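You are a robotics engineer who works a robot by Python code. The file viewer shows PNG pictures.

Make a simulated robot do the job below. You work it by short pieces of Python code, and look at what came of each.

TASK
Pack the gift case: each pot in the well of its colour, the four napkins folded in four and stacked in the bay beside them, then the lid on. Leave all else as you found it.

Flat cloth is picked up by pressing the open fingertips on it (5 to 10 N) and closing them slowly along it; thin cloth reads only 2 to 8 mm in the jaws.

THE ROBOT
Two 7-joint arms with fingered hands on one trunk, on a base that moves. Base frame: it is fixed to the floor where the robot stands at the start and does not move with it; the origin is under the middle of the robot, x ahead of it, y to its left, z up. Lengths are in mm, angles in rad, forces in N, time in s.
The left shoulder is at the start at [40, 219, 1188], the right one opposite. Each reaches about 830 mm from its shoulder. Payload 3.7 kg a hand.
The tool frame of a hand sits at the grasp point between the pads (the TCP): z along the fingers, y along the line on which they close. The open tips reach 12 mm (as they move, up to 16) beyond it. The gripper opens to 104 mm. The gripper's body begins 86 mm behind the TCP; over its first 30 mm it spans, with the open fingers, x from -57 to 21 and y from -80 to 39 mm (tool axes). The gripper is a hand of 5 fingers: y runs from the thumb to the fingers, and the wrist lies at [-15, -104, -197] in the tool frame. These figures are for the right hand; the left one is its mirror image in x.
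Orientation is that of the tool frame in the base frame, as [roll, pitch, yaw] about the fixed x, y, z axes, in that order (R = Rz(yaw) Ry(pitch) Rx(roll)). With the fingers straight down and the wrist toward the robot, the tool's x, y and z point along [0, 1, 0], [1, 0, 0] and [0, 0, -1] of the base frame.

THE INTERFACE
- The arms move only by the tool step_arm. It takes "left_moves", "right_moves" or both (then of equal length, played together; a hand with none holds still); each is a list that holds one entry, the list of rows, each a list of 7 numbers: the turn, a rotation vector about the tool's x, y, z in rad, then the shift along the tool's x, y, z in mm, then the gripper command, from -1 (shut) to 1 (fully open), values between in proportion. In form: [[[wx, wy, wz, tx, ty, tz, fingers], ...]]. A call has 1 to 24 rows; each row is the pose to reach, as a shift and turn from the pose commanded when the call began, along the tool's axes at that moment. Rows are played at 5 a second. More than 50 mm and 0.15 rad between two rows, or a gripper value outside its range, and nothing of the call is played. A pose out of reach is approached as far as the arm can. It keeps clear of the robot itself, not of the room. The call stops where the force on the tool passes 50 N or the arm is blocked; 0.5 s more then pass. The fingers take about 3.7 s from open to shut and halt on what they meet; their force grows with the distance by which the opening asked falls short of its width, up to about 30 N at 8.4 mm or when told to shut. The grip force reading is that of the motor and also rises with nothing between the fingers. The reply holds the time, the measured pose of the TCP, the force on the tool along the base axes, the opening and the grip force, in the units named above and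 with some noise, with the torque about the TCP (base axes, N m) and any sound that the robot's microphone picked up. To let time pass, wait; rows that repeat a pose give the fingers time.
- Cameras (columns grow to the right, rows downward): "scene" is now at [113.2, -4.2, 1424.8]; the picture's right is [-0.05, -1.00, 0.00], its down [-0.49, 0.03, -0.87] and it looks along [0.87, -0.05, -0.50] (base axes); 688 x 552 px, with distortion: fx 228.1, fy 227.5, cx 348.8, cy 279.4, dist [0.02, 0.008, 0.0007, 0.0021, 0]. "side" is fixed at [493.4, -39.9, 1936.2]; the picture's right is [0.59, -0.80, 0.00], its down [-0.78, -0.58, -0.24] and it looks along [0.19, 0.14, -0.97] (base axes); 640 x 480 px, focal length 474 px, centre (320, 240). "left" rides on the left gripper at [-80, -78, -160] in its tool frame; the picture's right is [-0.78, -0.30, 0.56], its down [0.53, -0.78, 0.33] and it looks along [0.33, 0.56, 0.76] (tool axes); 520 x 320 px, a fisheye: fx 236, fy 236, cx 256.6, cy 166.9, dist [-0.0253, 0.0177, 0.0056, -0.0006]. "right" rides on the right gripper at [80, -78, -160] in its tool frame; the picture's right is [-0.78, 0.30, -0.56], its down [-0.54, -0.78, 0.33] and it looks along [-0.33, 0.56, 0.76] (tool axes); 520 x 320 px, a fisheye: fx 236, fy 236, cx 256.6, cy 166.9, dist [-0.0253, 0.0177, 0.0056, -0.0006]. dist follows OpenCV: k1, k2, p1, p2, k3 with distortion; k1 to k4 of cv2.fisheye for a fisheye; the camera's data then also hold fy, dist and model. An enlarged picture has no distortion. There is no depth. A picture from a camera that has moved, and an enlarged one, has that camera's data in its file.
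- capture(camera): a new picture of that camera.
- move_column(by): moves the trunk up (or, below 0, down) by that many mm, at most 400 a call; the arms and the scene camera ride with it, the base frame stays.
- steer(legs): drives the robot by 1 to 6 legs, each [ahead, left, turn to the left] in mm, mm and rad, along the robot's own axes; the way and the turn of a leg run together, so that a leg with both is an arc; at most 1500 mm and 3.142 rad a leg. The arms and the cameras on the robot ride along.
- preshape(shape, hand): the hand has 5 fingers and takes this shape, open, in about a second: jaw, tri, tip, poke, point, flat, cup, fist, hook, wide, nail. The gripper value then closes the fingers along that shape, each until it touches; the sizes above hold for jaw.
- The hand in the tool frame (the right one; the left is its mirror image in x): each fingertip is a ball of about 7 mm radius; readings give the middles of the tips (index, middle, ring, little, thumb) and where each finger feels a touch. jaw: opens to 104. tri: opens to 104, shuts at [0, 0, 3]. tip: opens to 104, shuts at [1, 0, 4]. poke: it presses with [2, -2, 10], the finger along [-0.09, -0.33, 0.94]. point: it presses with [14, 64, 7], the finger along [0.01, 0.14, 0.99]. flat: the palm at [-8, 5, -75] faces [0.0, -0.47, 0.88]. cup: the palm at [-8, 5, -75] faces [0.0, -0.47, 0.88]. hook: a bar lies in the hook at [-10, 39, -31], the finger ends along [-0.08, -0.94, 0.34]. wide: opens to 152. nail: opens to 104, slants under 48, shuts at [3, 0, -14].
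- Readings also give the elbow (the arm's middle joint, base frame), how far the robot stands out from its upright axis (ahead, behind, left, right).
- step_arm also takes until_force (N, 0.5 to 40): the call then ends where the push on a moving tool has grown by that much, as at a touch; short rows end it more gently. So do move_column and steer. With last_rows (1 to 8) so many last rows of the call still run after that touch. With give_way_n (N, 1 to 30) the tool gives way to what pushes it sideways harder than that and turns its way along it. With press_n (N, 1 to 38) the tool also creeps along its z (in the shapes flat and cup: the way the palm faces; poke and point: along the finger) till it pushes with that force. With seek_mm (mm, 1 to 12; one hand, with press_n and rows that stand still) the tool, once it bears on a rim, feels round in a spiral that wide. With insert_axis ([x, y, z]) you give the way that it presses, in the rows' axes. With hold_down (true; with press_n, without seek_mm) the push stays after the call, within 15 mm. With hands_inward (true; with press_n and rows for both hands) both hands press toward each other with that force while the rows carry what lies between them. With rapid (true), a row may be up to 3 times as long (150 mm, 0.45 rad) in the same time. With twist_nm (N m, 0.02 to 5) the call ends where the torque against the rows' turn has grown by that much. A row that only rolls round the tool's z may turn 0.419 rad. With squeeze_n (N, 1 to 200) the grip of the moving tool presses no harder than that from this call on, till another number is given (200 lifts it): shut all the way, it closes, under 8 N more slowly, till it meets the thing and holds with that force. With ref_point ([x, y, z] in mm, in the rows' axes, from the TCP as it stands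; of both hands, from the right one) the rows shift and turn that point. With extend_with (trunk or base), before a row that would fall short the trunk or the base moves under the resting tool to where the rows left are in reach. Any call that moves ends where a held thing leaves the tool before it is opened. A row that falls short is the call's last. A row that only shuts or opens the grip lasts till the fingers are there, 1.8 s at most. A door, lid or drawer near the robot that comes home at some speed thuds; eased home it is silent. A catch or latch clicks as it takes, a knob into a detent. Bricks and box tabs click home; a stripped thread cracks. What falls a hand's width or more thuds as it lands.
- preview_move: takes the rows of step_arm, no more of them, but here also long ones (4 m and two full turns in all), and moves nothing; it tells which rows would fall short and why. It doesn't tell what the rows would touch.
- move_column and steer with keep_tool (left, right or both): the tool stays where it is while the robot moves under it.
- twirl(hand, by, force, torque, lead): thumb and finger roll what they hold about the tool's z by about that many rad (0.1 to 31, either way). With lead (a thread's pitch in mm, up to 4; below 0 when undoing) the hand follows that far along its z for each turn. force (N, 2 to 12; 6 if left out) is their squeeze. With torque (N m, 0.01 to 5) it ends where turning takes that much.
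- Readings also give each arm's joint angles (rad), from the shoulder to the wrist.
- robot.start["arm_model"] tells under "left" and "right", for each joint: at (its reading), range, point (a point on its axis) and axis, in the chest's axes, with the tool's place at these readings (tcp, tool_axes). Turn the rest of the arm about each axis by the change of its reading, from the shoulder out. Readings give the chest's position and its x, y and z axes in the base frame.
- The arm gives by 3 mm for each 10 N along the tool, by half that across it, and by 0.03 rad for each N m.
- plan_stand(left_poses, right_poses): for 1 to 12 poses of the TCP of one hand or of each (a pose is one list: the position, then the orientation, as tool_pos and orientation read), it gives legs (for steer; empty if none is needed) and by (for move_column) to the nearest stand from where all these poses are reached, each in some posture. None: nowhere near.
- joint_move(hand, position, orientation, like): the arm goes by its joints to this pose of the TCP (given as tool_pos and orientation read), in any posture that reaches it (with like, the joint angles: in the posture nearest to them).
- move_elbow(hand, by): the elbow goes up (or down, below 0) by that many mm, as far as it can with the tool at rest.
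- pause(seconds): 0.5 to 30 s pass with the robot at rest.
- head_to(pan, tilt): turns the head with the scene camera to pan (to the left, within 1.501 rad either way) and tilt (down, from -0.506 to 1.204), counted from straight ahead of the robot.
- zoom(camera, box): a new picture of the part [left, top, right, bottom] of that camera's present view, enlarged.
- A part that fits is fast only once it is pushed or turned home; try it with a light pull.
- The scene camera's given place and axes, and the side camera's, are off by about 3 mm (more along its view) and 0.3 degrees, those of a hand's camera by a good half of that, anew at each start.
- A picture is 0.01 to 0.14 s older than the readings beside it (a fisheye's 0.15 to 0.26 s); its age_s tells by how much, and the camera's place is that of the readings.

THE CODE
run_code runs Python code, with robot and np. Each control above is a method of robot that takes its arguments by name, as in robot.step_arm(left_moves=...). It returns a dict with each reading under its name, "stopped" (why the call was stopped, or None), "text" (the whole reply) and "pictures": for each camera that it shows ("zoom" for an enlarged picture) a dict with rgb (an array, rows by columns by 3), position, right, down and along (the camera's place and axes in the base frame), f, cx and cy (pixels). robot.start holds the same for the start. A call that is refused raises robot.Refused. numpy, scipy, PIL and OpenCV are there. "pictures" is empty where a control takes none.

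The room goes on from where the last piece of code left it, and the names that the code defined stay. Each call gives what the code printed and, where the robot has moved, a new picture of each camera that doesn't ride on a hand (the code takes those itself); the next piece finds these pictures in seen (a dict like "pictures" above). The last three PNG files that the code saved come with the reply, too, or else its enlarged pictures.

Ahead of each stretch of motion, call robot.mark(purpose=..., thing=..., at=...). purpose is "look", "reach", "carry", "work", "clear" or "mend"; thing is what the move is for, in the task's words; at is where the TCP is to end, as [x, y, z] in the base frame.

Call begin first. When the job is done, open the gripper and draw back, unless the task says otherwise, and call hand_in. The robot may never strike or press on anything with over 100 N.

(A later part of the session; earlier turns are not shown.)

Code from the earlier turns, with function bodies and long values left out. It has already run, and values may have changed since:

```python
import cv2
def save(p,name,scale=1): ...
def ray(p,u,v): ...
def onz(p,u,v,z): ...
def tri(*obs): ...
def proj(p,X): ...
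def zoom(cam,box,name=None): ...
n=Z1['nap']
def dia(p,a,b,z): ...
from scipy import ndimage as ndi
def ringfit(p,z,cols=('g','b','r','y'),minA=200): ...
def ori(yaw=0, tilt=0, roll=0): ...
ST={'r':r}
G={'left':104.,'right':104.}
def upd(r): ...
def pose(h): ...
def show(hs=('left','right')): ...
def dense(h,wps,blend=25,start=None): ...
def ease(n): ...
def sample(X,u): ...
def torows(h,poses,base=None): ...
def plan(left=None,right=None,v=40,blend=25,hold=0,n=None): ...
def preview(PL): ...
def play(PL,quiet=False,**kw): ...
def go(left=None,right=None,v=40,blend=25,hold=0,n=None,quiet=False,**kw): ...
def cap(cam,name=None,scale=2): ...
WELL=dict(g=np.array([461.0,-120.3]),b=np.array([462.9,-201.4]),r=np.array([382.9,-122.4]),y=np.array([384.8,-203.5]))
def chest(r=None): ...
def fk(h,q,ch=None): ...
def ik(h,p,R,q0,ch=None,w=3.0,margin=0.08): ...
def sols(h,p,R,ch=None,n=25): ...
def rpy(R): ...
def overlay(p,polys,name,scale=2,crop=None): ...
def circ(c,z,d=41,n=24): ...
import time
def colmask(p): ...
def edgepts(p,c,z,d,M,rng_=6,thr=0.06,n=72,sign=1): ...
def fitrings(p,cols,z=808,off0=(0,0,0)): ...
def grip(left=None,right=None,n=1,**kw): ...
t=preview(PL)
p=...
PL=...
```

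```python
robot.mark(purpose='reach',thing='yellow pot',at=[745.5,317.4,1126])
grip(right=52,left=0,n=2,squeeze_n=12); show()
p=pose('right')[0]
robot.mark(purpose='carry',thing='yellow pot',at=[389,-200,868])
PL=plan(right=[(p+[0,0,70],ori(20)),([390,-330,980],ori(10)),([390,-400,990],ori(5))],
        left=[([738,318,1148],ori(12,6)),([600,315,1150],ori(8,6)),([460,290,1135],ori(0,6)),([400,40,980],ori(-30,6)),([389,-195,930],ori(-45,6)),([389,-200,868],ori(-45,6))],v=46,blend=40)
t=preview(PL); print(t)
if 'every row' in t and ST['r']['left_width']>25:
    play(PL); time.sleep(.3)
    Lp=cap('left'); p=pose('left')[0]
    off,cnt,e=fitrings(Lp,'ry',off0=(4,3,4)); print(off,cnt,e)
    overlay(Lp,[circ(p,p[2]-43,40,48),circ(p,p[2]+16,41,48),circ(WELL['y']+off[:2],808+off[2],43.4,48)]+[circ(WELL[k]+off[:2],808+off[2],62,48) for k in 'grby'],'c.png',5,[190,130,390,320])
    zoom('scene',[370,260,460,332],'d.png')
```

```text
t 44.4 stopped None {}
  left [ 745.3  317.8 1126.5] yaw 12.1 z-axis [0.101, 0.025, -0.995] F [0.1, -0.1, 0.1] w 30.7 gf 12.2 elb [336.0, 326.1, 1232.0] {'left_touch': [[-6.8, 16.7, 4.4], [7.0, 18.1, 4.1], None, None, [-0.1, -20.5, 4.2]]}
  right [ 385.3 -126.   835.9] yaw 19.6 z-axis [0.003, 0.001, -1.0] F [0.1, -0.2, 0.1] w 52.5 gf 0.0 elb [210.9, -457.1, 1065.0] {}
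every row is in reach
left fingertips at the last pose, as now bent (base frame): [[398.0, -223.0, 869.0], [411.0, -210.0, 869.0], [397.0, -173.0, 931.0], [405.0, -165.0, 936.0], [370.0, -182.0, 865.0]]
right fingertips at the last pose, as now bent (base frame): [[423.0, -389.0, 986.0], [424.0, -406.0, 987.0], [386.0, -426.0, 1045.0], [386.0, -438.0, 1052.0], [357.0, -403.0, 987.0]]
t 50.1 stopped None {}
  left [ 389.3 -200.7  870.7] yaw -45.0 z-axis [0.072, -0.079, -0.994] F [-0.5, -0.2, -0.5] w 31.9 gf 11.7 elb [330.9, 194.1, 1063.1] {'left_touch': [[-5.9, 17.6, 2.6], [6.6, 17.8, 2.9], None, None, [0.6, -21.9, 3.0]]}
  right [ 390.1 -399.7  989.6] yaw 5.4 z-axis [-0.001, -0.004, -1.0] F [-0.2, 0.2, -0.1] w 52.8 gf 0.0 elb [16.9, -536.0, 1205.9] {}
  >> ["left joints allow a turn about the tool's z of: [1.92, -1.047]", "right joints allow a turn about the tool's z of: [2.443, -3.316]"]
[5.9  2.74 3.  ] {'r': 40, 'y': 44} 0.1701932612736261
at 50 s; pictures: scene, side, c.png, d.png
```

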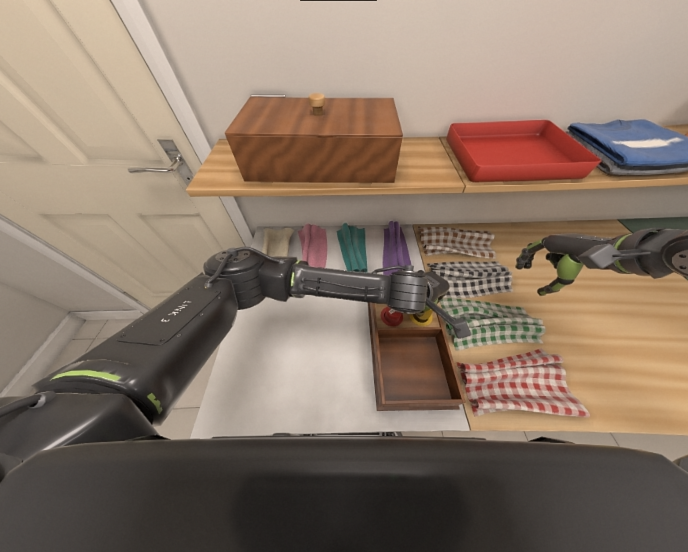

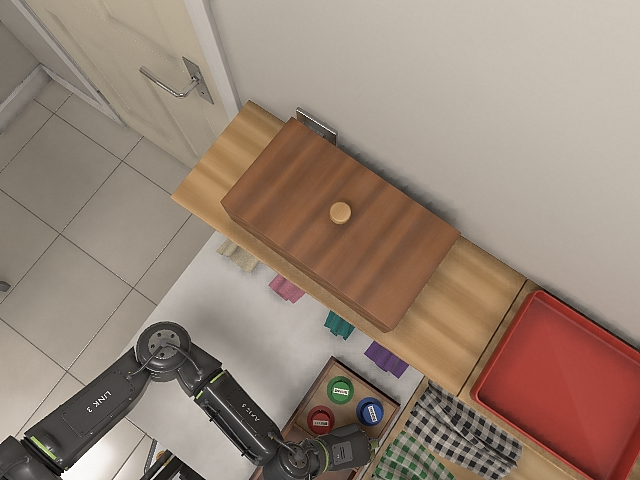

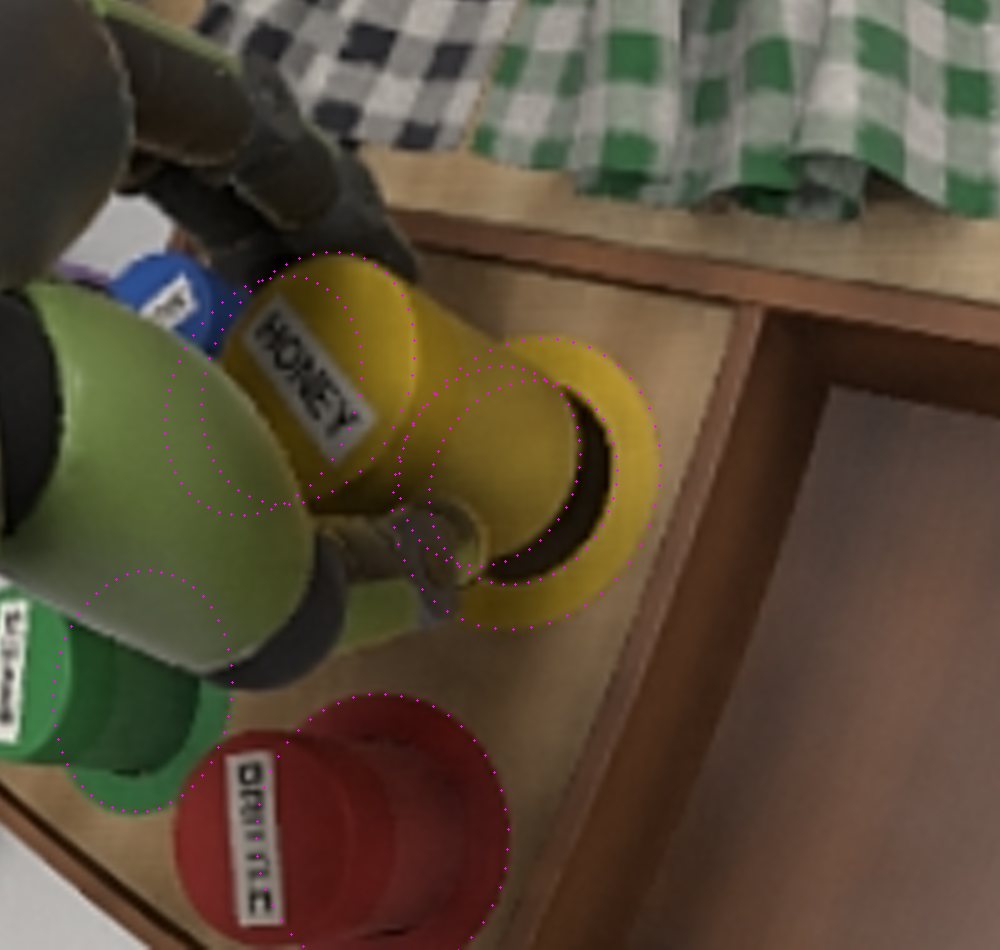

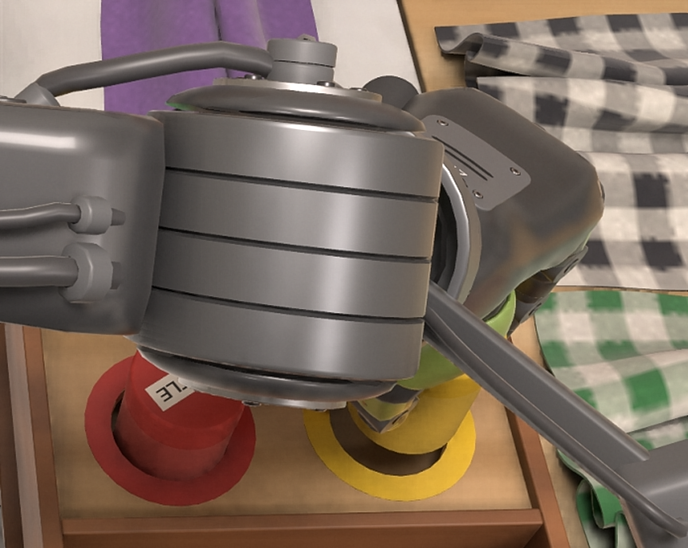

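```python
robot.mark(purpose='carry',thing='yellow pot',at=[390.3,-200.3,838])
r=go(left=[([390.3,-200.3,865],ori(-45,6)),([390.3,-200.3,831],)],v=8,blend=3,until_force=4)
a=zoom('scene',[250,210,340,290],'a.png'); b=zoom('side',[205,225,315,310],'b.png')
```

```text
t 52.4 stopped stopped in row 7 (left hand): the force on the tool changed by as much as was asked; the commanded pose now lies on the row's line, as far along as the tool got {}
  left [ 390.2 -201.2  838.1] yaw -45.0 z-axis [0.077, -0.074, -0.994] F [-0.1, -0.1, 0.3] w 32.2 gf 12.3 elb [323.8, 192.1, 1048.1] {'left_touch': [[-6.0, 16.7, 2.8], [7.0, 16.6, 3.1], None, None, [-0.6, -21.8, 3.1]]}
  >> ["left joints allow a turn about the tool's z of: [0.698, -0.873]", "stopped in row 7 (left hand): the force on the tool changed by as much as was asked; the commanded pose now lies on the row's line, as far along as the tool got"]
at 52 s; pictures: scene, side, a.png, b.png
```

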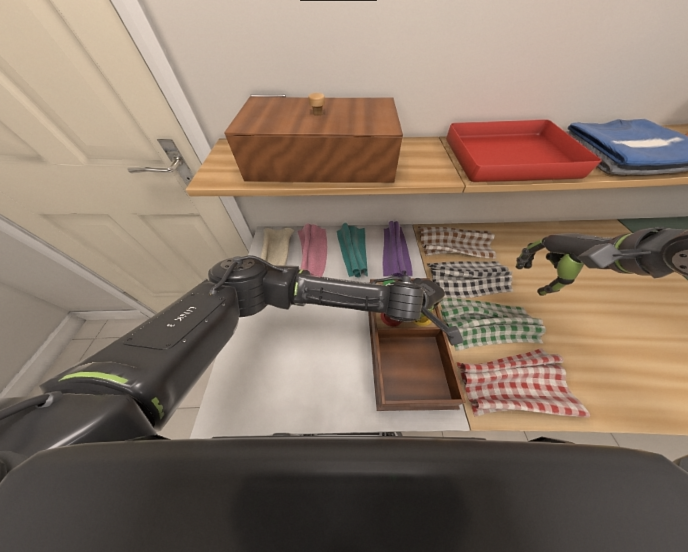

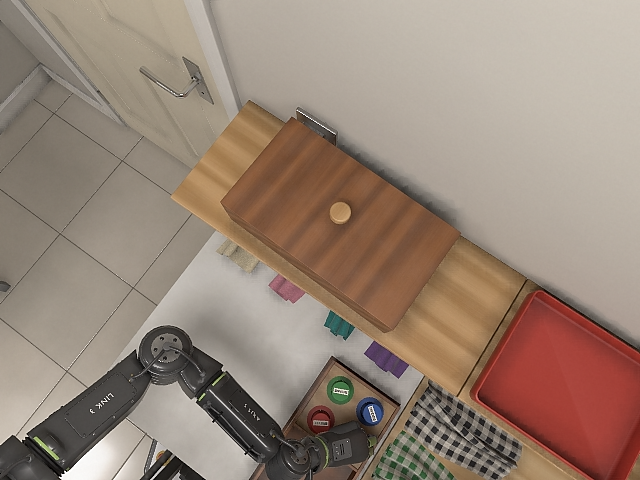

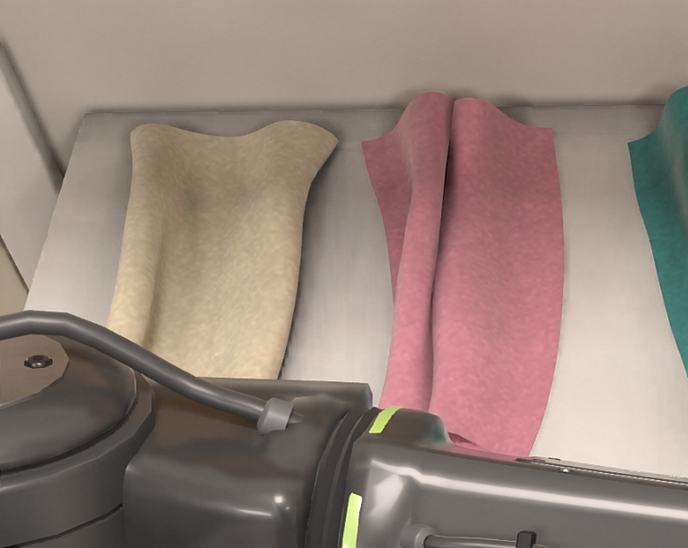

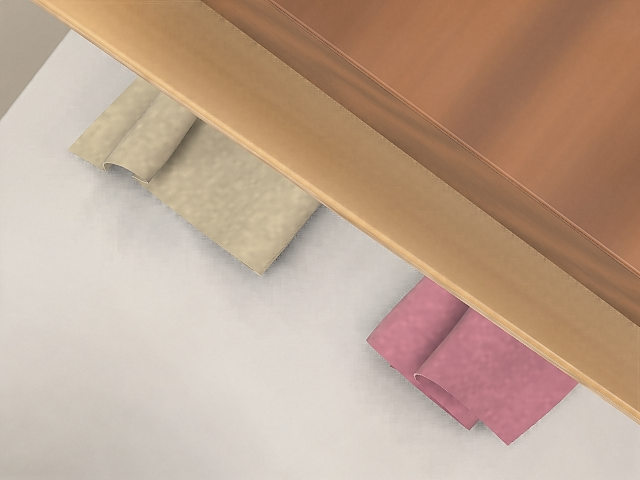

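```python
import datetime; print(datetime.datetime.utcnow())
robot.mark(purpose='clear',thing='yellow pot',at=[430,130,940])
grip(left=52)
p=pose('left')[0]
PL=plan(left=[(p+[0,0,75],ori(-45,6)),([410,0,945],ori(-20,0,-10)),([430,150,940],ori(-8,0,-20))],right=[([400,-300,985],ori(8,0,10)),([430,-190,960],ori(8,0,20))],v=45,blend=40)
t=preview(PL); print(t)
if 'every row' in t:
    play(PL)
    upd(robot.preshape(shape='tip',hand='right')); r=upd(robot.preshape(shape='tip',hand='left')); G['left']=G['right']=104
    print(r['left_fingertips'],r['right_fingertips'])
    a=zoom('scene',[328,235,388,283],'a.png'); b=zoom('scene',[360,265,450,337],'b.png'); cap('left','l.png')
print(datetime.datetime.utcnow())
```

```text
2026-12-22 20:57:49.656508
every row is in reach
left fingertips at the last pose, as now bent (base frame): [[462.0, 137.0, 939.0], [464.0, 152.0, 933.0], [429.0, 193.0, 984.0], [429.0, 206.0, 986.0], [397.0, 154.0, 937.0]]
right fingertips at the last pose, as now bent (base frame): [[462.0, -177.0, 960.0], [464.0, -194.0, 955.0], [429.0, -234.0, 1004.0], [430.0, -247.0, 1006.0], [396.0, -195.0, 958.0]]
t 57.2 stopped None {}
  left [430.2 150.  939.8] yaw -7.9 z-axis [-0.049, -0.338, -0.94] F [-0.1, -0.3, -0.2] w 52.2 gf 0.1 elb [182.0, 494.9, 1117.9] {}
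  right [ 430.2 -189.9  960.5] yaw 8.1 z-axis [-0.045, 0.337, -0.94] F [-0.4, 0.3, 0.2] w 52.8 gf 0.0 elb [150.9, -513.0, 1138.0] {}
  >> ["left joints allow a turn about the tool's z of: [3.84, -1.92]", "right joints allow a turn about the tool's z of: [2.094, -3.665]"]
[[0.9, 56.8, 3.3], [8.6, -3.9, -44.6], [25.8, -6.9, -55.2], [35.7, -9.2, -61.7], [-0.2, -59.8, 1.9]] [[0.3, 53.6, 4.2], [-8.7, -4.2, -47.0], [-24.9, -6.6, -54.6], [-37.6, -8.0, -61.5], [-0.1, -58.5, 1.2]]
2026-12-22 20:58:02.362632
at 60 s; pictures: scene, side, a.png, b.png, l.png
```

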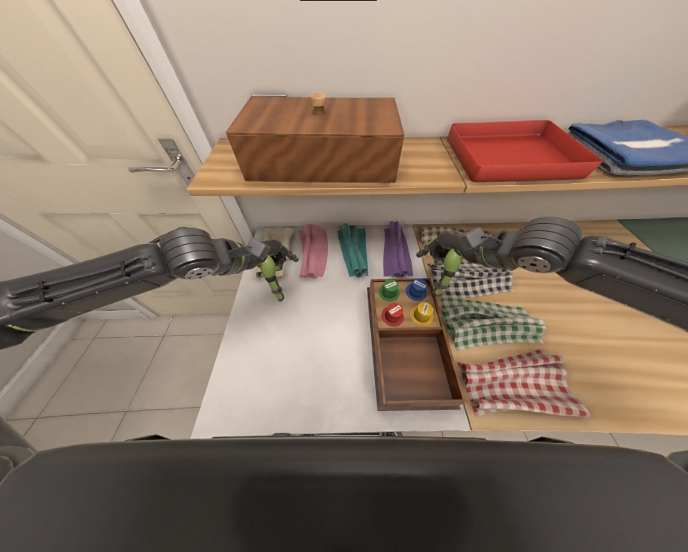

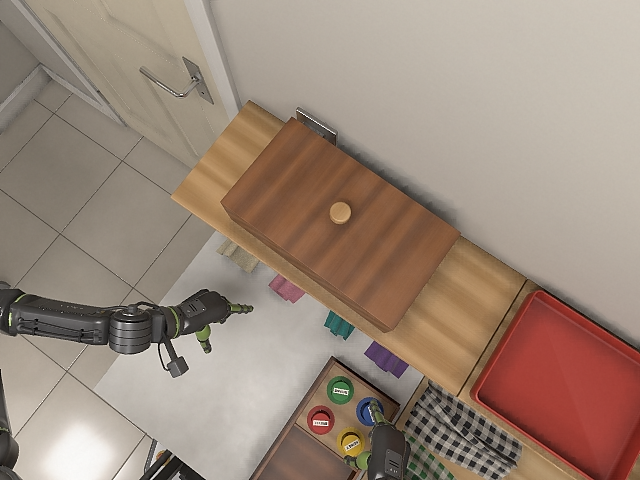

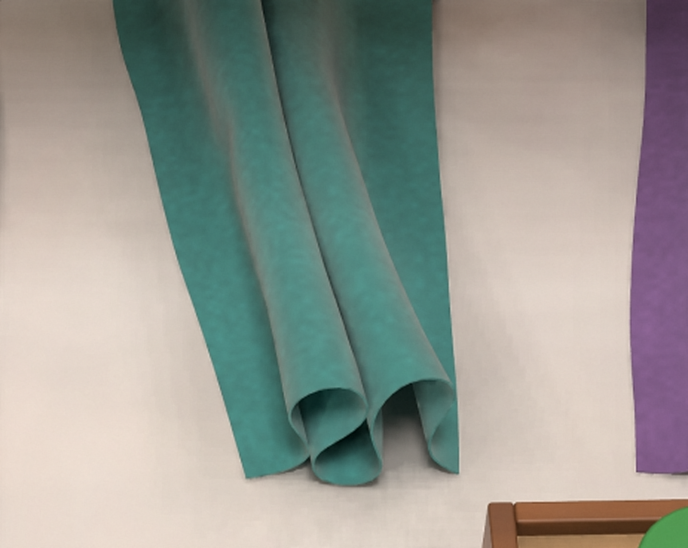

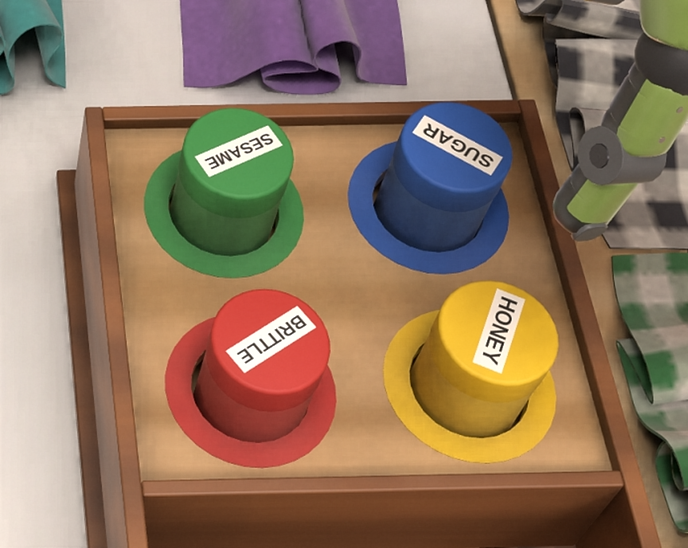

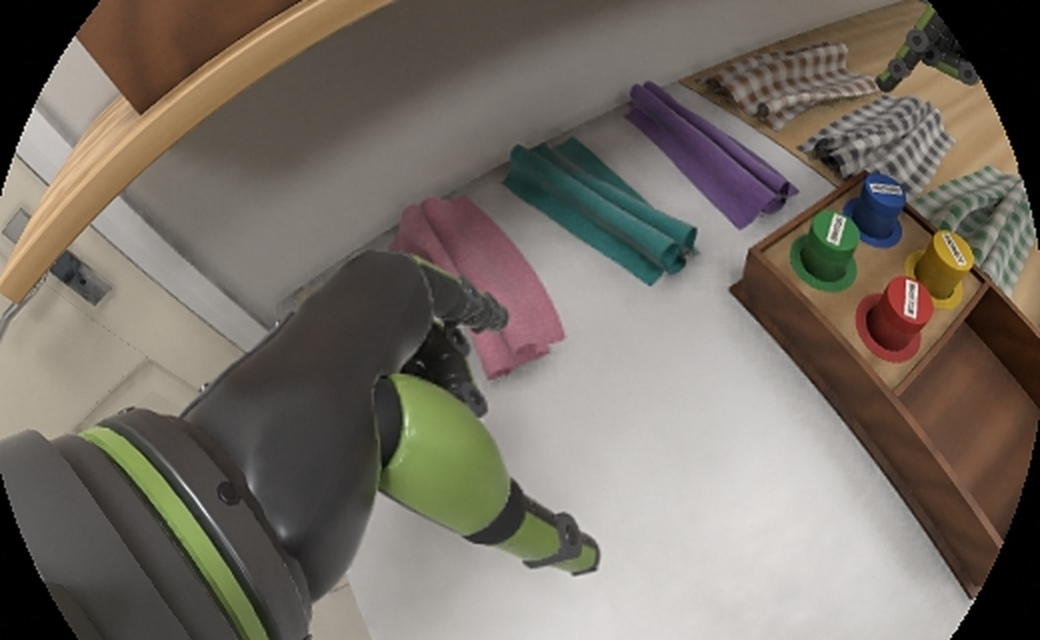

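```python
a=zoom('scene',[284,235,344,283],'a.png'); b=zoom('scene',[368,235,428,283],'b.png'); c=zoom('side',[262,262,402,367],'c.png')
```

```text
at 62 s; pictures: a.png, b.png, c.png
```

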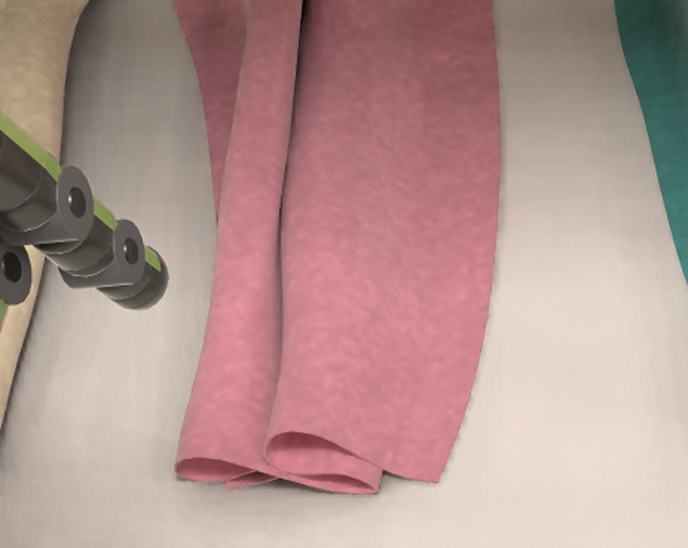

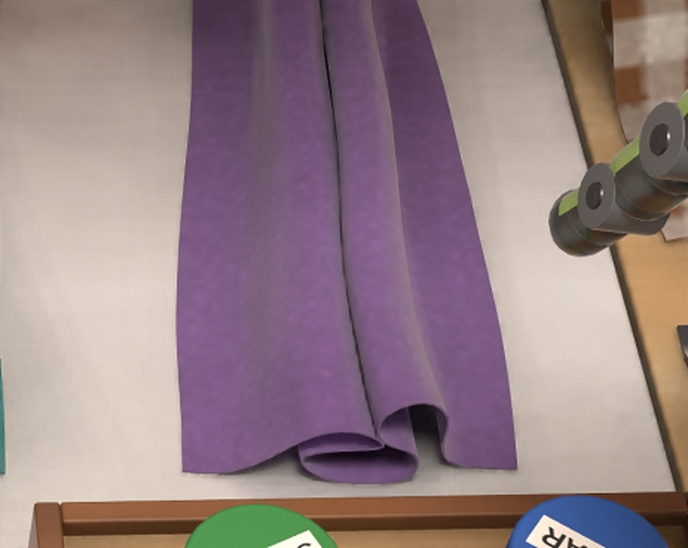

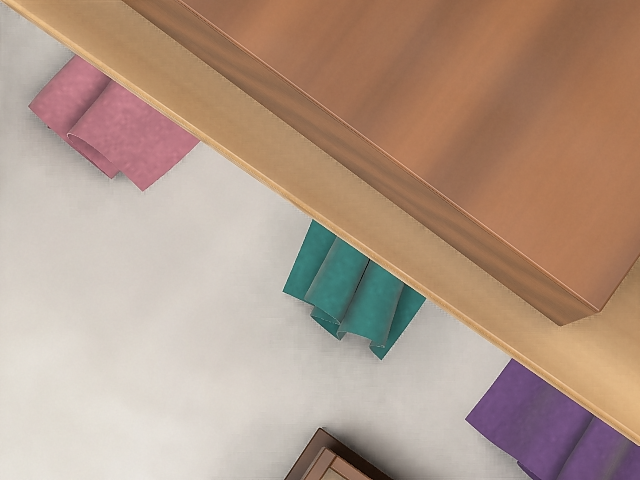

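```python
robot.mark(purpose='reach',thing='teal napkin corners',at=[585,-3,795])
PL=plan(left=[([520,50,880],ori(-3,0,-28),45),([585,-3,795],ori(0,0,-30),30)],right=[([520,-100,915],ori(10,0,26),45),([575,-70,840],ori(10,0,28),30),([585,-64,797],ori(10,0,28),30)],v=26,blend=40)
t=preview(PL); print(t, len(PL['left']))
if 'every row' in t:
    play(PL); time.sleep(.3); print(ST['r']['left_fingertips'],ST['r']['right_fingertips'])
    Lp=cap('left','l.png'); Rp=cap('right','r.png')
```

```text
every row is in reach
left fingertips at the last pose, as now bent (base frame): [[642.0, -5.0, 793.0], [581.0, 28.0, 831.0], [578.0, 46.0, 830.0], [576.0, 59.0, 831.0], [525.0, -3.0, 794.0]]
right fingertips at the last pose, as now bent (base frame): [[639.0, -53.0, 793.0], [586.0, -95.0, 834.0], [586.0, -113.0, 834.0], [588.0, -127.0, 834.0], [527.0, -74.0, 796.0]] 13
t 65.6 stopped None {}
  left [584.8  -3.2 794.5] yaw -0.0 z-axis [-0.0, -0.501, -0.865] F [0.1, 0.0, -0.4] w 31.3 gf 0.2 elb [284.0, 323.1, 1011.9] {}
  right [585.1 -64.6 796.5] yaw 10.0 z-axis [-0.084, 0.46, -0.884] F [0.0, 0.3, 0.3] w 30.7 gf 0.1 elb [277.1, -367.0, 1035.9] {}
  >> ["left joints allow a turn about the tool's z of: [0.349, -1.571]", "right joints allow a turn about the tool's z of: [1.92, 0.0]"]
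[[0.1, 21.4, 3.9], [8.2, -3.1, -47.0], [25.8, -6.9, -55.2], [35.8, -7.8, -60.7], [-0.3, -22.9, 3.1]] [[-0.2, 22.8, 4.5], [-8.7, -4.2, -47.0], [-24.9, -6.6, -54.6], [-35.9, -7.8, -61.9], [-0.2, -23.2, 2.7]]
at 66 s; pictures: scene, side, l.png, r.png
```

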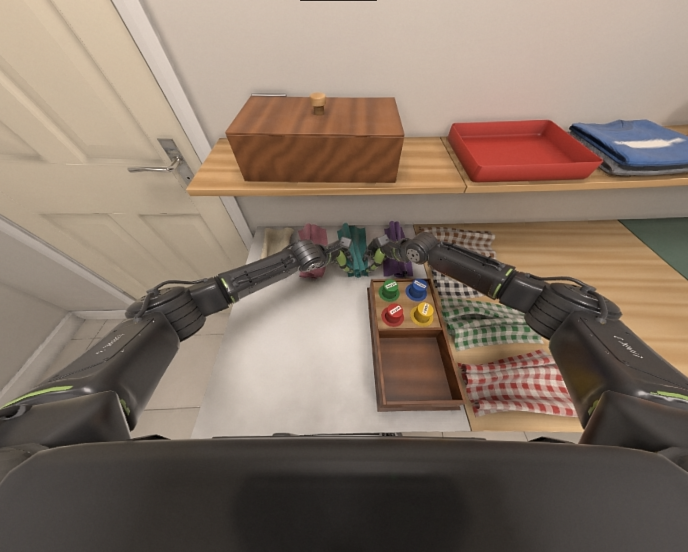

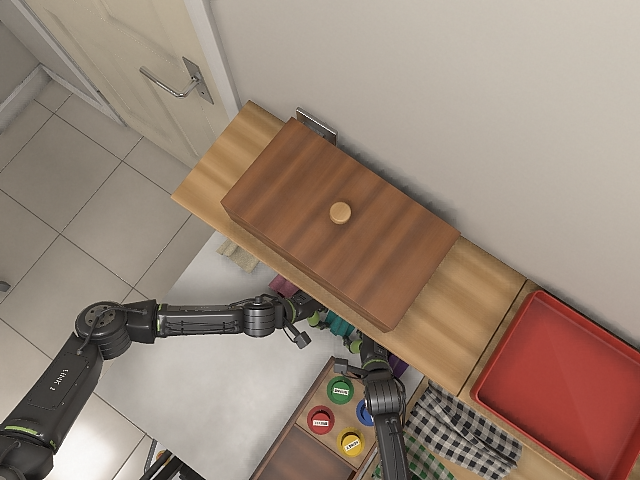

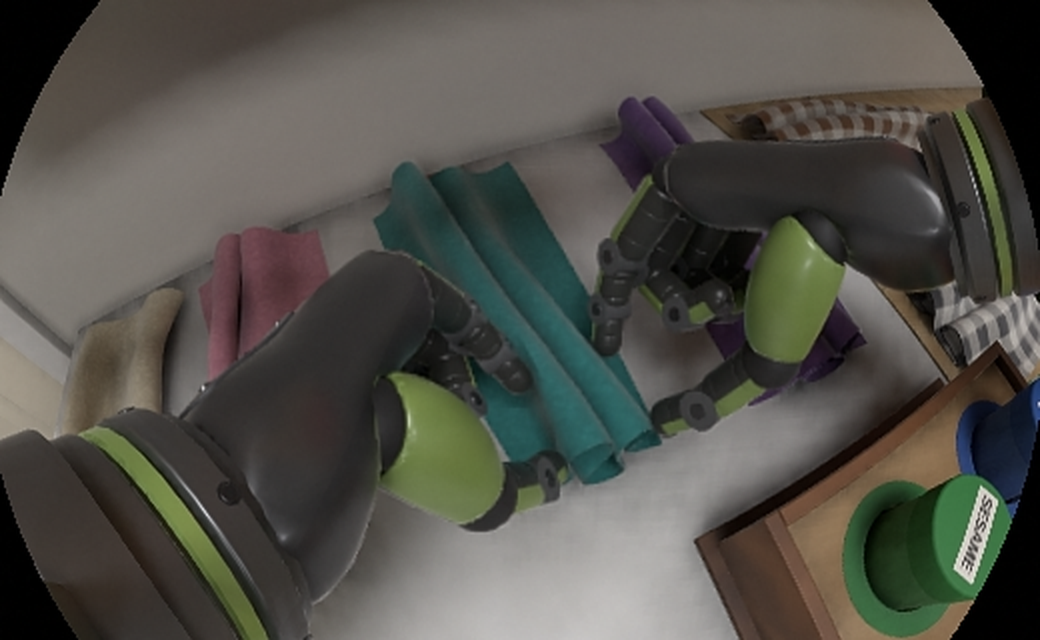

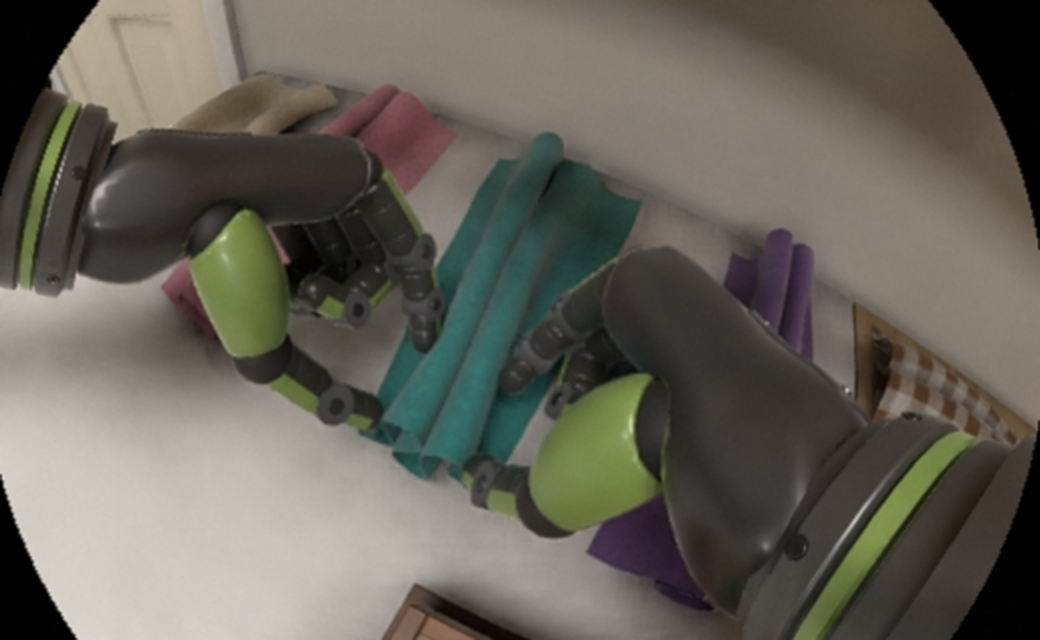

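```python
def cloth_mask(p,col):
    hsv=cv2.cvtColor(cv2.GaussianBlur(p['rgb'].astype(np.uint8),(0,0),0.7),cv2.COLOR_RGB2HSV).astype(int); H,Sa,V=hsv[...,0],hsv[...,1],hsv[...,2]
    return dict(teal=(H>75)&(H<100)&(Sa>50),purple=(H>125)&(H<155)&(Sa>50),pink=((H>163)|(H<2))&(Sa>55)&(V>70),beige=(H>13)&(H<30)&(Sa>48)&(V>70))[col]
def outline(p,col,z,step=4):
    m=ndi.binary_fill_holes(ndi.binary_closing(cloth_mask(p,col),iterations=2)); cs,_=cv2.findContours(m.astype(np.uint8),cv2.RETR_EXTERNAL,cv2.CHAIN_APPROX_NONE)
    cc=max(cs,key=cv2.contourArea)[::step,0,:]; return np.array([onz(p,u,v,z) for u,v in cc])
OT=outline(n,'teal',754,3); OP=outline(n,'purple',754,3)
def tips(h):
    p,R=pose(h); return p+np.array(ST['r'][h+'_fingertips'])@R.T
def foot(h,z):
    t=tips(h)[[0,4]]; return np.r_[circ(t[0],z,6,8),circ(t[1],z,6,8)]
print(tips('left')[[0,4]],tips('right')[[0,4]])
overlay(Lp,[OT,OP,foot('left',754),foot('right',754),tips('left'),tips('right'),[[514.4,-59.5,755]]],'a.png',6,[220,150,380,285])
overlay(Rp,[OT,OP,foot('left',754),foot('right',754),tips('left'),tips('right'),[[514.4,-59.5,755]]],'b.png',6,[160,150,320,300])
sz=zoom('scene',[328,235,400,293]); overlay(sz,[OT,tips('left'),tips('right'),foot('left',754),foot('right',754)],'c.png',1)
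```

```text
[[606.2   -5.07 791.06]
 [561.9   -5.01 791.98]] [[607.21 -58.76 792.36]
 [562.05 -67.54 794.09]]
at 66 s; pictures: a.png, b.png, c.png
```

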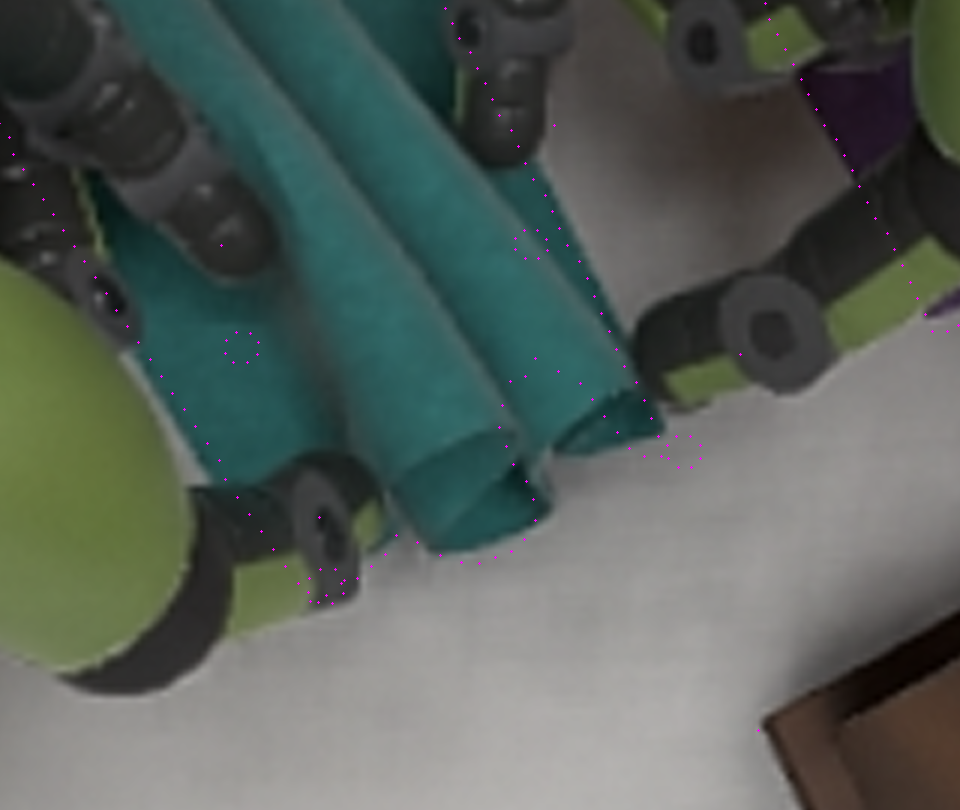

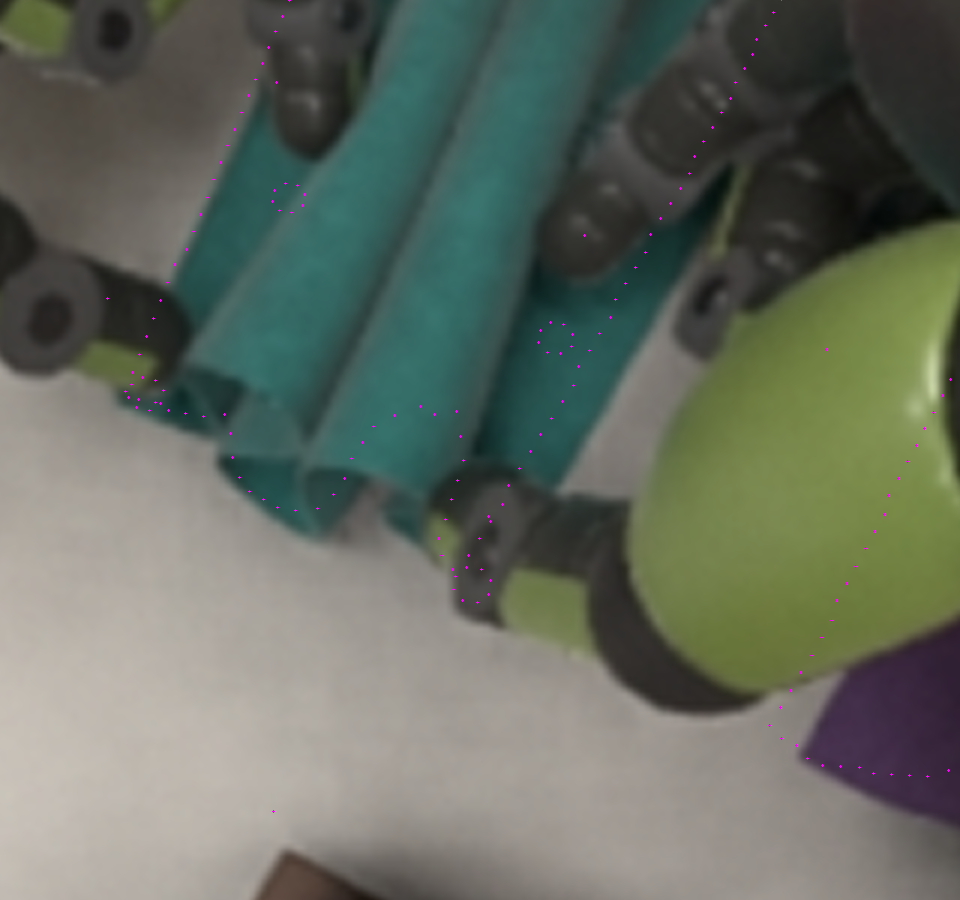

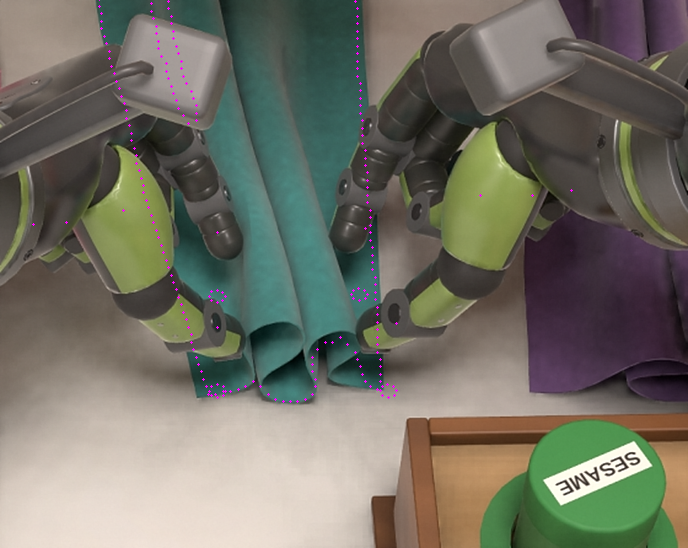

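```python
robot.mark(purpose='reach',thing='teal napkin corners',at=[587,-3.5,766])
r=go(left=[([587,-2,780],ori(2,1,-30)),([587,-3.5,760],)],right=[([585,-68,781],ori(8,2,28)),([585,-66.5,761],)],v=8,blend=4,until_force=2.5)
time.sleep(.3); Lp=cap('left'); Rp=cap('right')
overlay(Lp,[],'a.png',6,[220,150,380,285]); overlay(Rp,[],'b.png',6,[160,150,320,300]); zoom('scene',[328,235,400,293],'c.png')
```

```text
t 67.5 stopped stopped in row 5 (left hand): the force on the tool changed by as much as was asked; the commanded pose now lies on the row's line, as far along as the tool got {}
  left [587.7  -2.2 772.4] yaw 1.7 z-axis [0.027, -0.496, -0.868] F [0.0, 0.4, 1.5] w 29.6 gf 0.0 elb [280.0, 315.0, 1002.9] {'left_touch': [None, None, None, None, [5.2, -25.3, 11.5]]}
  right [584.5 -67.2 772.7] yaw 8.0 z-axis [-0.033, 0.47, -0.882] F [0.2, 0.0, 0.8] w 31.6 gf 0.0 elb [267.9, -364.1, 1019.9] {'right_touch': [None, None, None, None, [-5.9, -24.5, 11.4]]}
  >> ["left joints allow a turn about the tool's z of: [0.349, -1.571]", "right joints allow a turn about the tool's z of: [1.92, 0.0]", "stopped in row 5 (left hand): the force on the tool changed by as much as was asked; the commanded pose now lies on the row's line, as far along as the tool got"]
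at 67 s; pictures: scene, side, a.png, b.png, c.png
```

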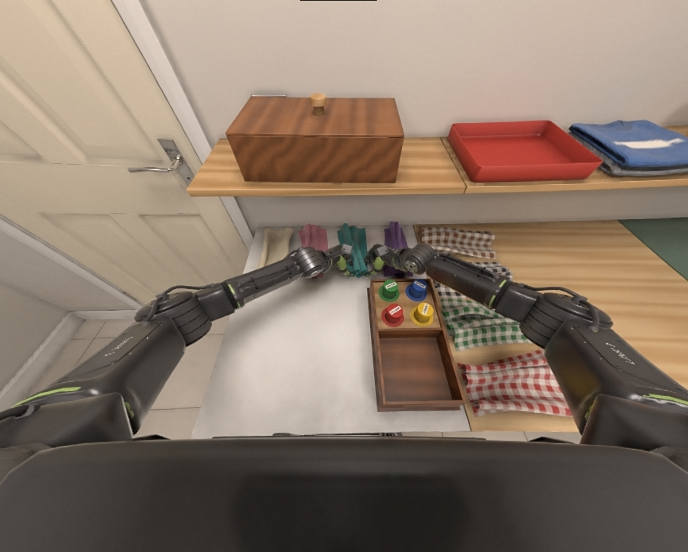

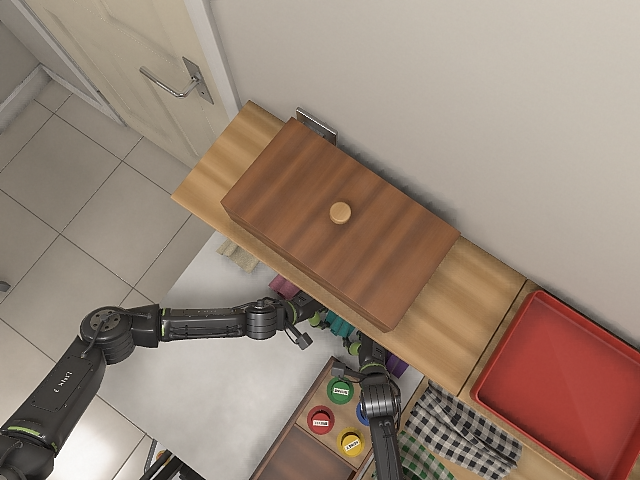

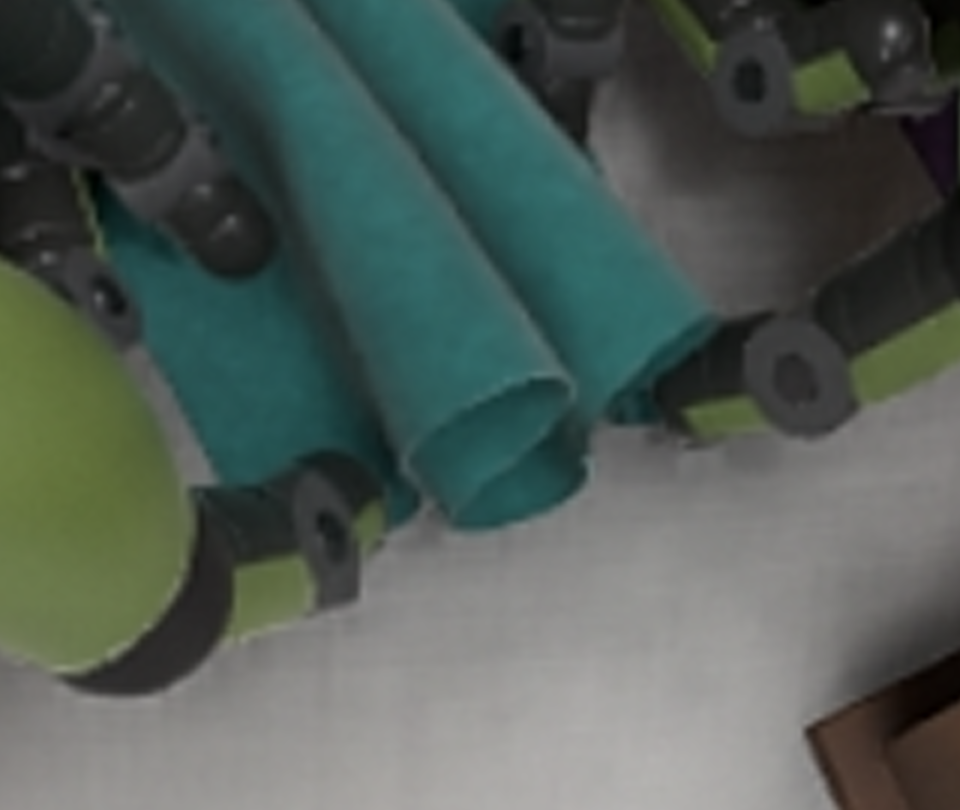

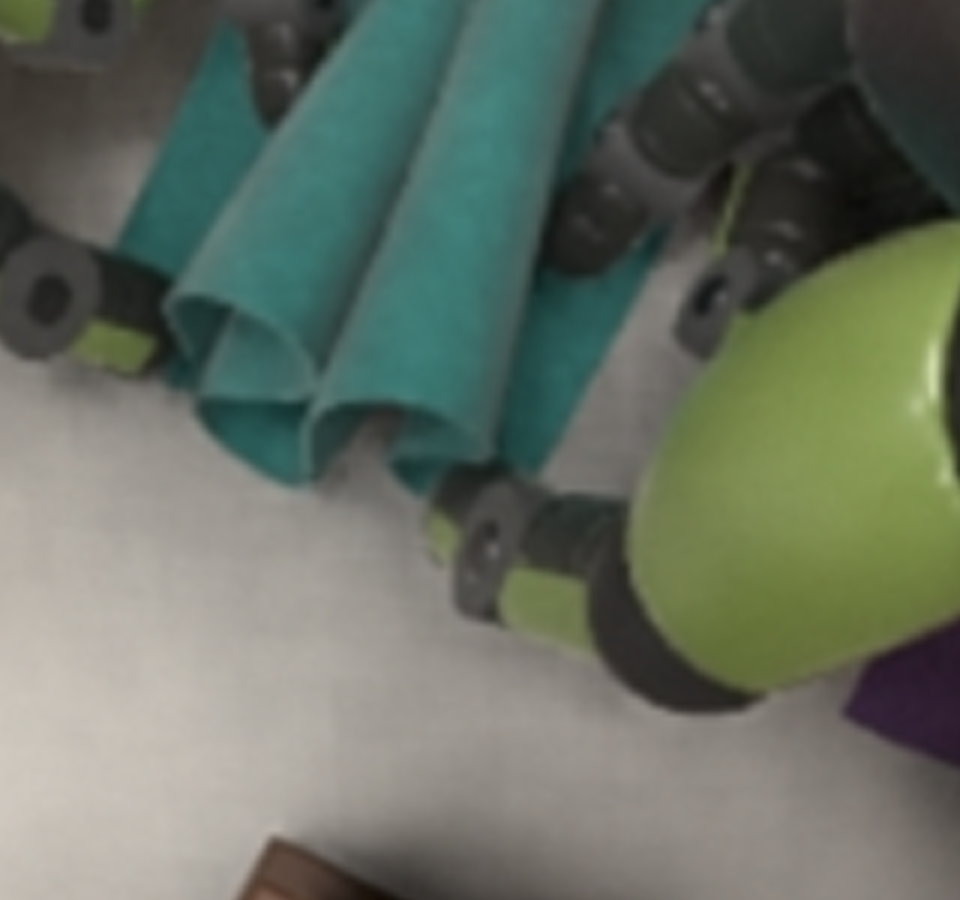

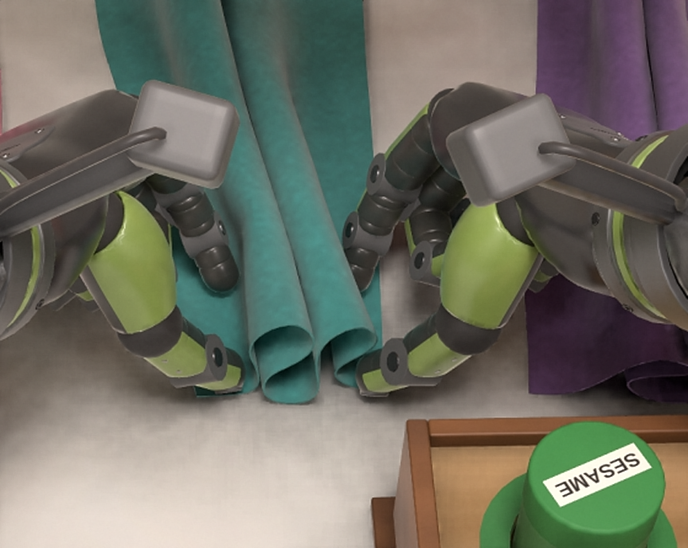

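```python
robot.mark(purpose='work',thing='teal napkin corners',at=[587,-3,769])
def pinch(T,w0=None,press=6,squeeze=20,step=5,pre=3,post=2):
    PL={}
    ws={h:(G[h] if w0 is None else w0) for h in T}
    nst=int(np.ceil(max(ws.values())/step))
    for h,(p,R) in T.items():
        W=[ws[h]]*pre+[ws[h]*(1-(i+1)/nst) for i in range(nst)]+[0]*post
        PL[h]=[(np.array(p,float),R,w) for w in W]
    return play(PL,press_n=press,squeeze_n=squeeze)
r=pinch({'left':(pose('left')[0]+[0,0,-1.6],ori(2,-3,-30)),'right':(pose('right')[0]+[1,0,-2],ori(8,-2.5,28))})
print(r['left_fingertips'],r['right_fingertips'])
time.sleep(.3); Lp=cap('left'); Rp=cap('right')
overlay(Lp,[],'a.png',6,[220,150,380,285]); overlay(Rp,[],'b.png',6,[160,150,320,300]); zoom('scene',[328,235,400,293],'c.png')
```

```text
t 69.3 stopped stopped in row 5 (right hand): the held thing left the tool; the commanded pose is now the measured one {}
  left [587.3  -4.2 769.4] yaw 2.1 z-axis [-0.022, -0.506, -0.863] F [-0.3, 0.0, 3.0] w 14.8 gf 6.6 elb [285.1, 308.8, 1007.3] {'left_touch': [[3.2, 6.9, 9.1], None, None, None, [4.6, -7.5, 9.2]]}
  right [585.6 -65.7 770.8] yaw 8.0 z-axis [-0.104, 0.464, -0.88] F [-1.4, 0.2, 6.2] w 18.3 gf 0.1 elb [277.9, -354.0, 1027.0] {'right_touch': [[-3.1, 12.8, 10.7], None, None, None, [-5.0, -19.0, 11.3]]}
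  >> ["left joints allow a turn about the tool's z of: [0.349, -1.396]", "right joints allow a turn about the tool's z of: [1.571, 0.0]", 'stopped in row 5 (right hand): the held thing left the tool; the commanded pose is now the measured one']
[[-1.0, 7.8, 0.8], [8.5, -4.7, -55.7], [24.5, -6.7, -63.3], [35.9, -8.0, -69.1], [-1.3, -6.9, 0.5]] [[0.9, 12.6, 3.1], [-8.6, -3.6, -49.5], [-25.5, -6.9, -56.1], [-36.7, -7.5, -62.8], [1.4, -16.9, 3.0]]
at 69 s; pictures: scene, side, a.png, b.png, c.png
```

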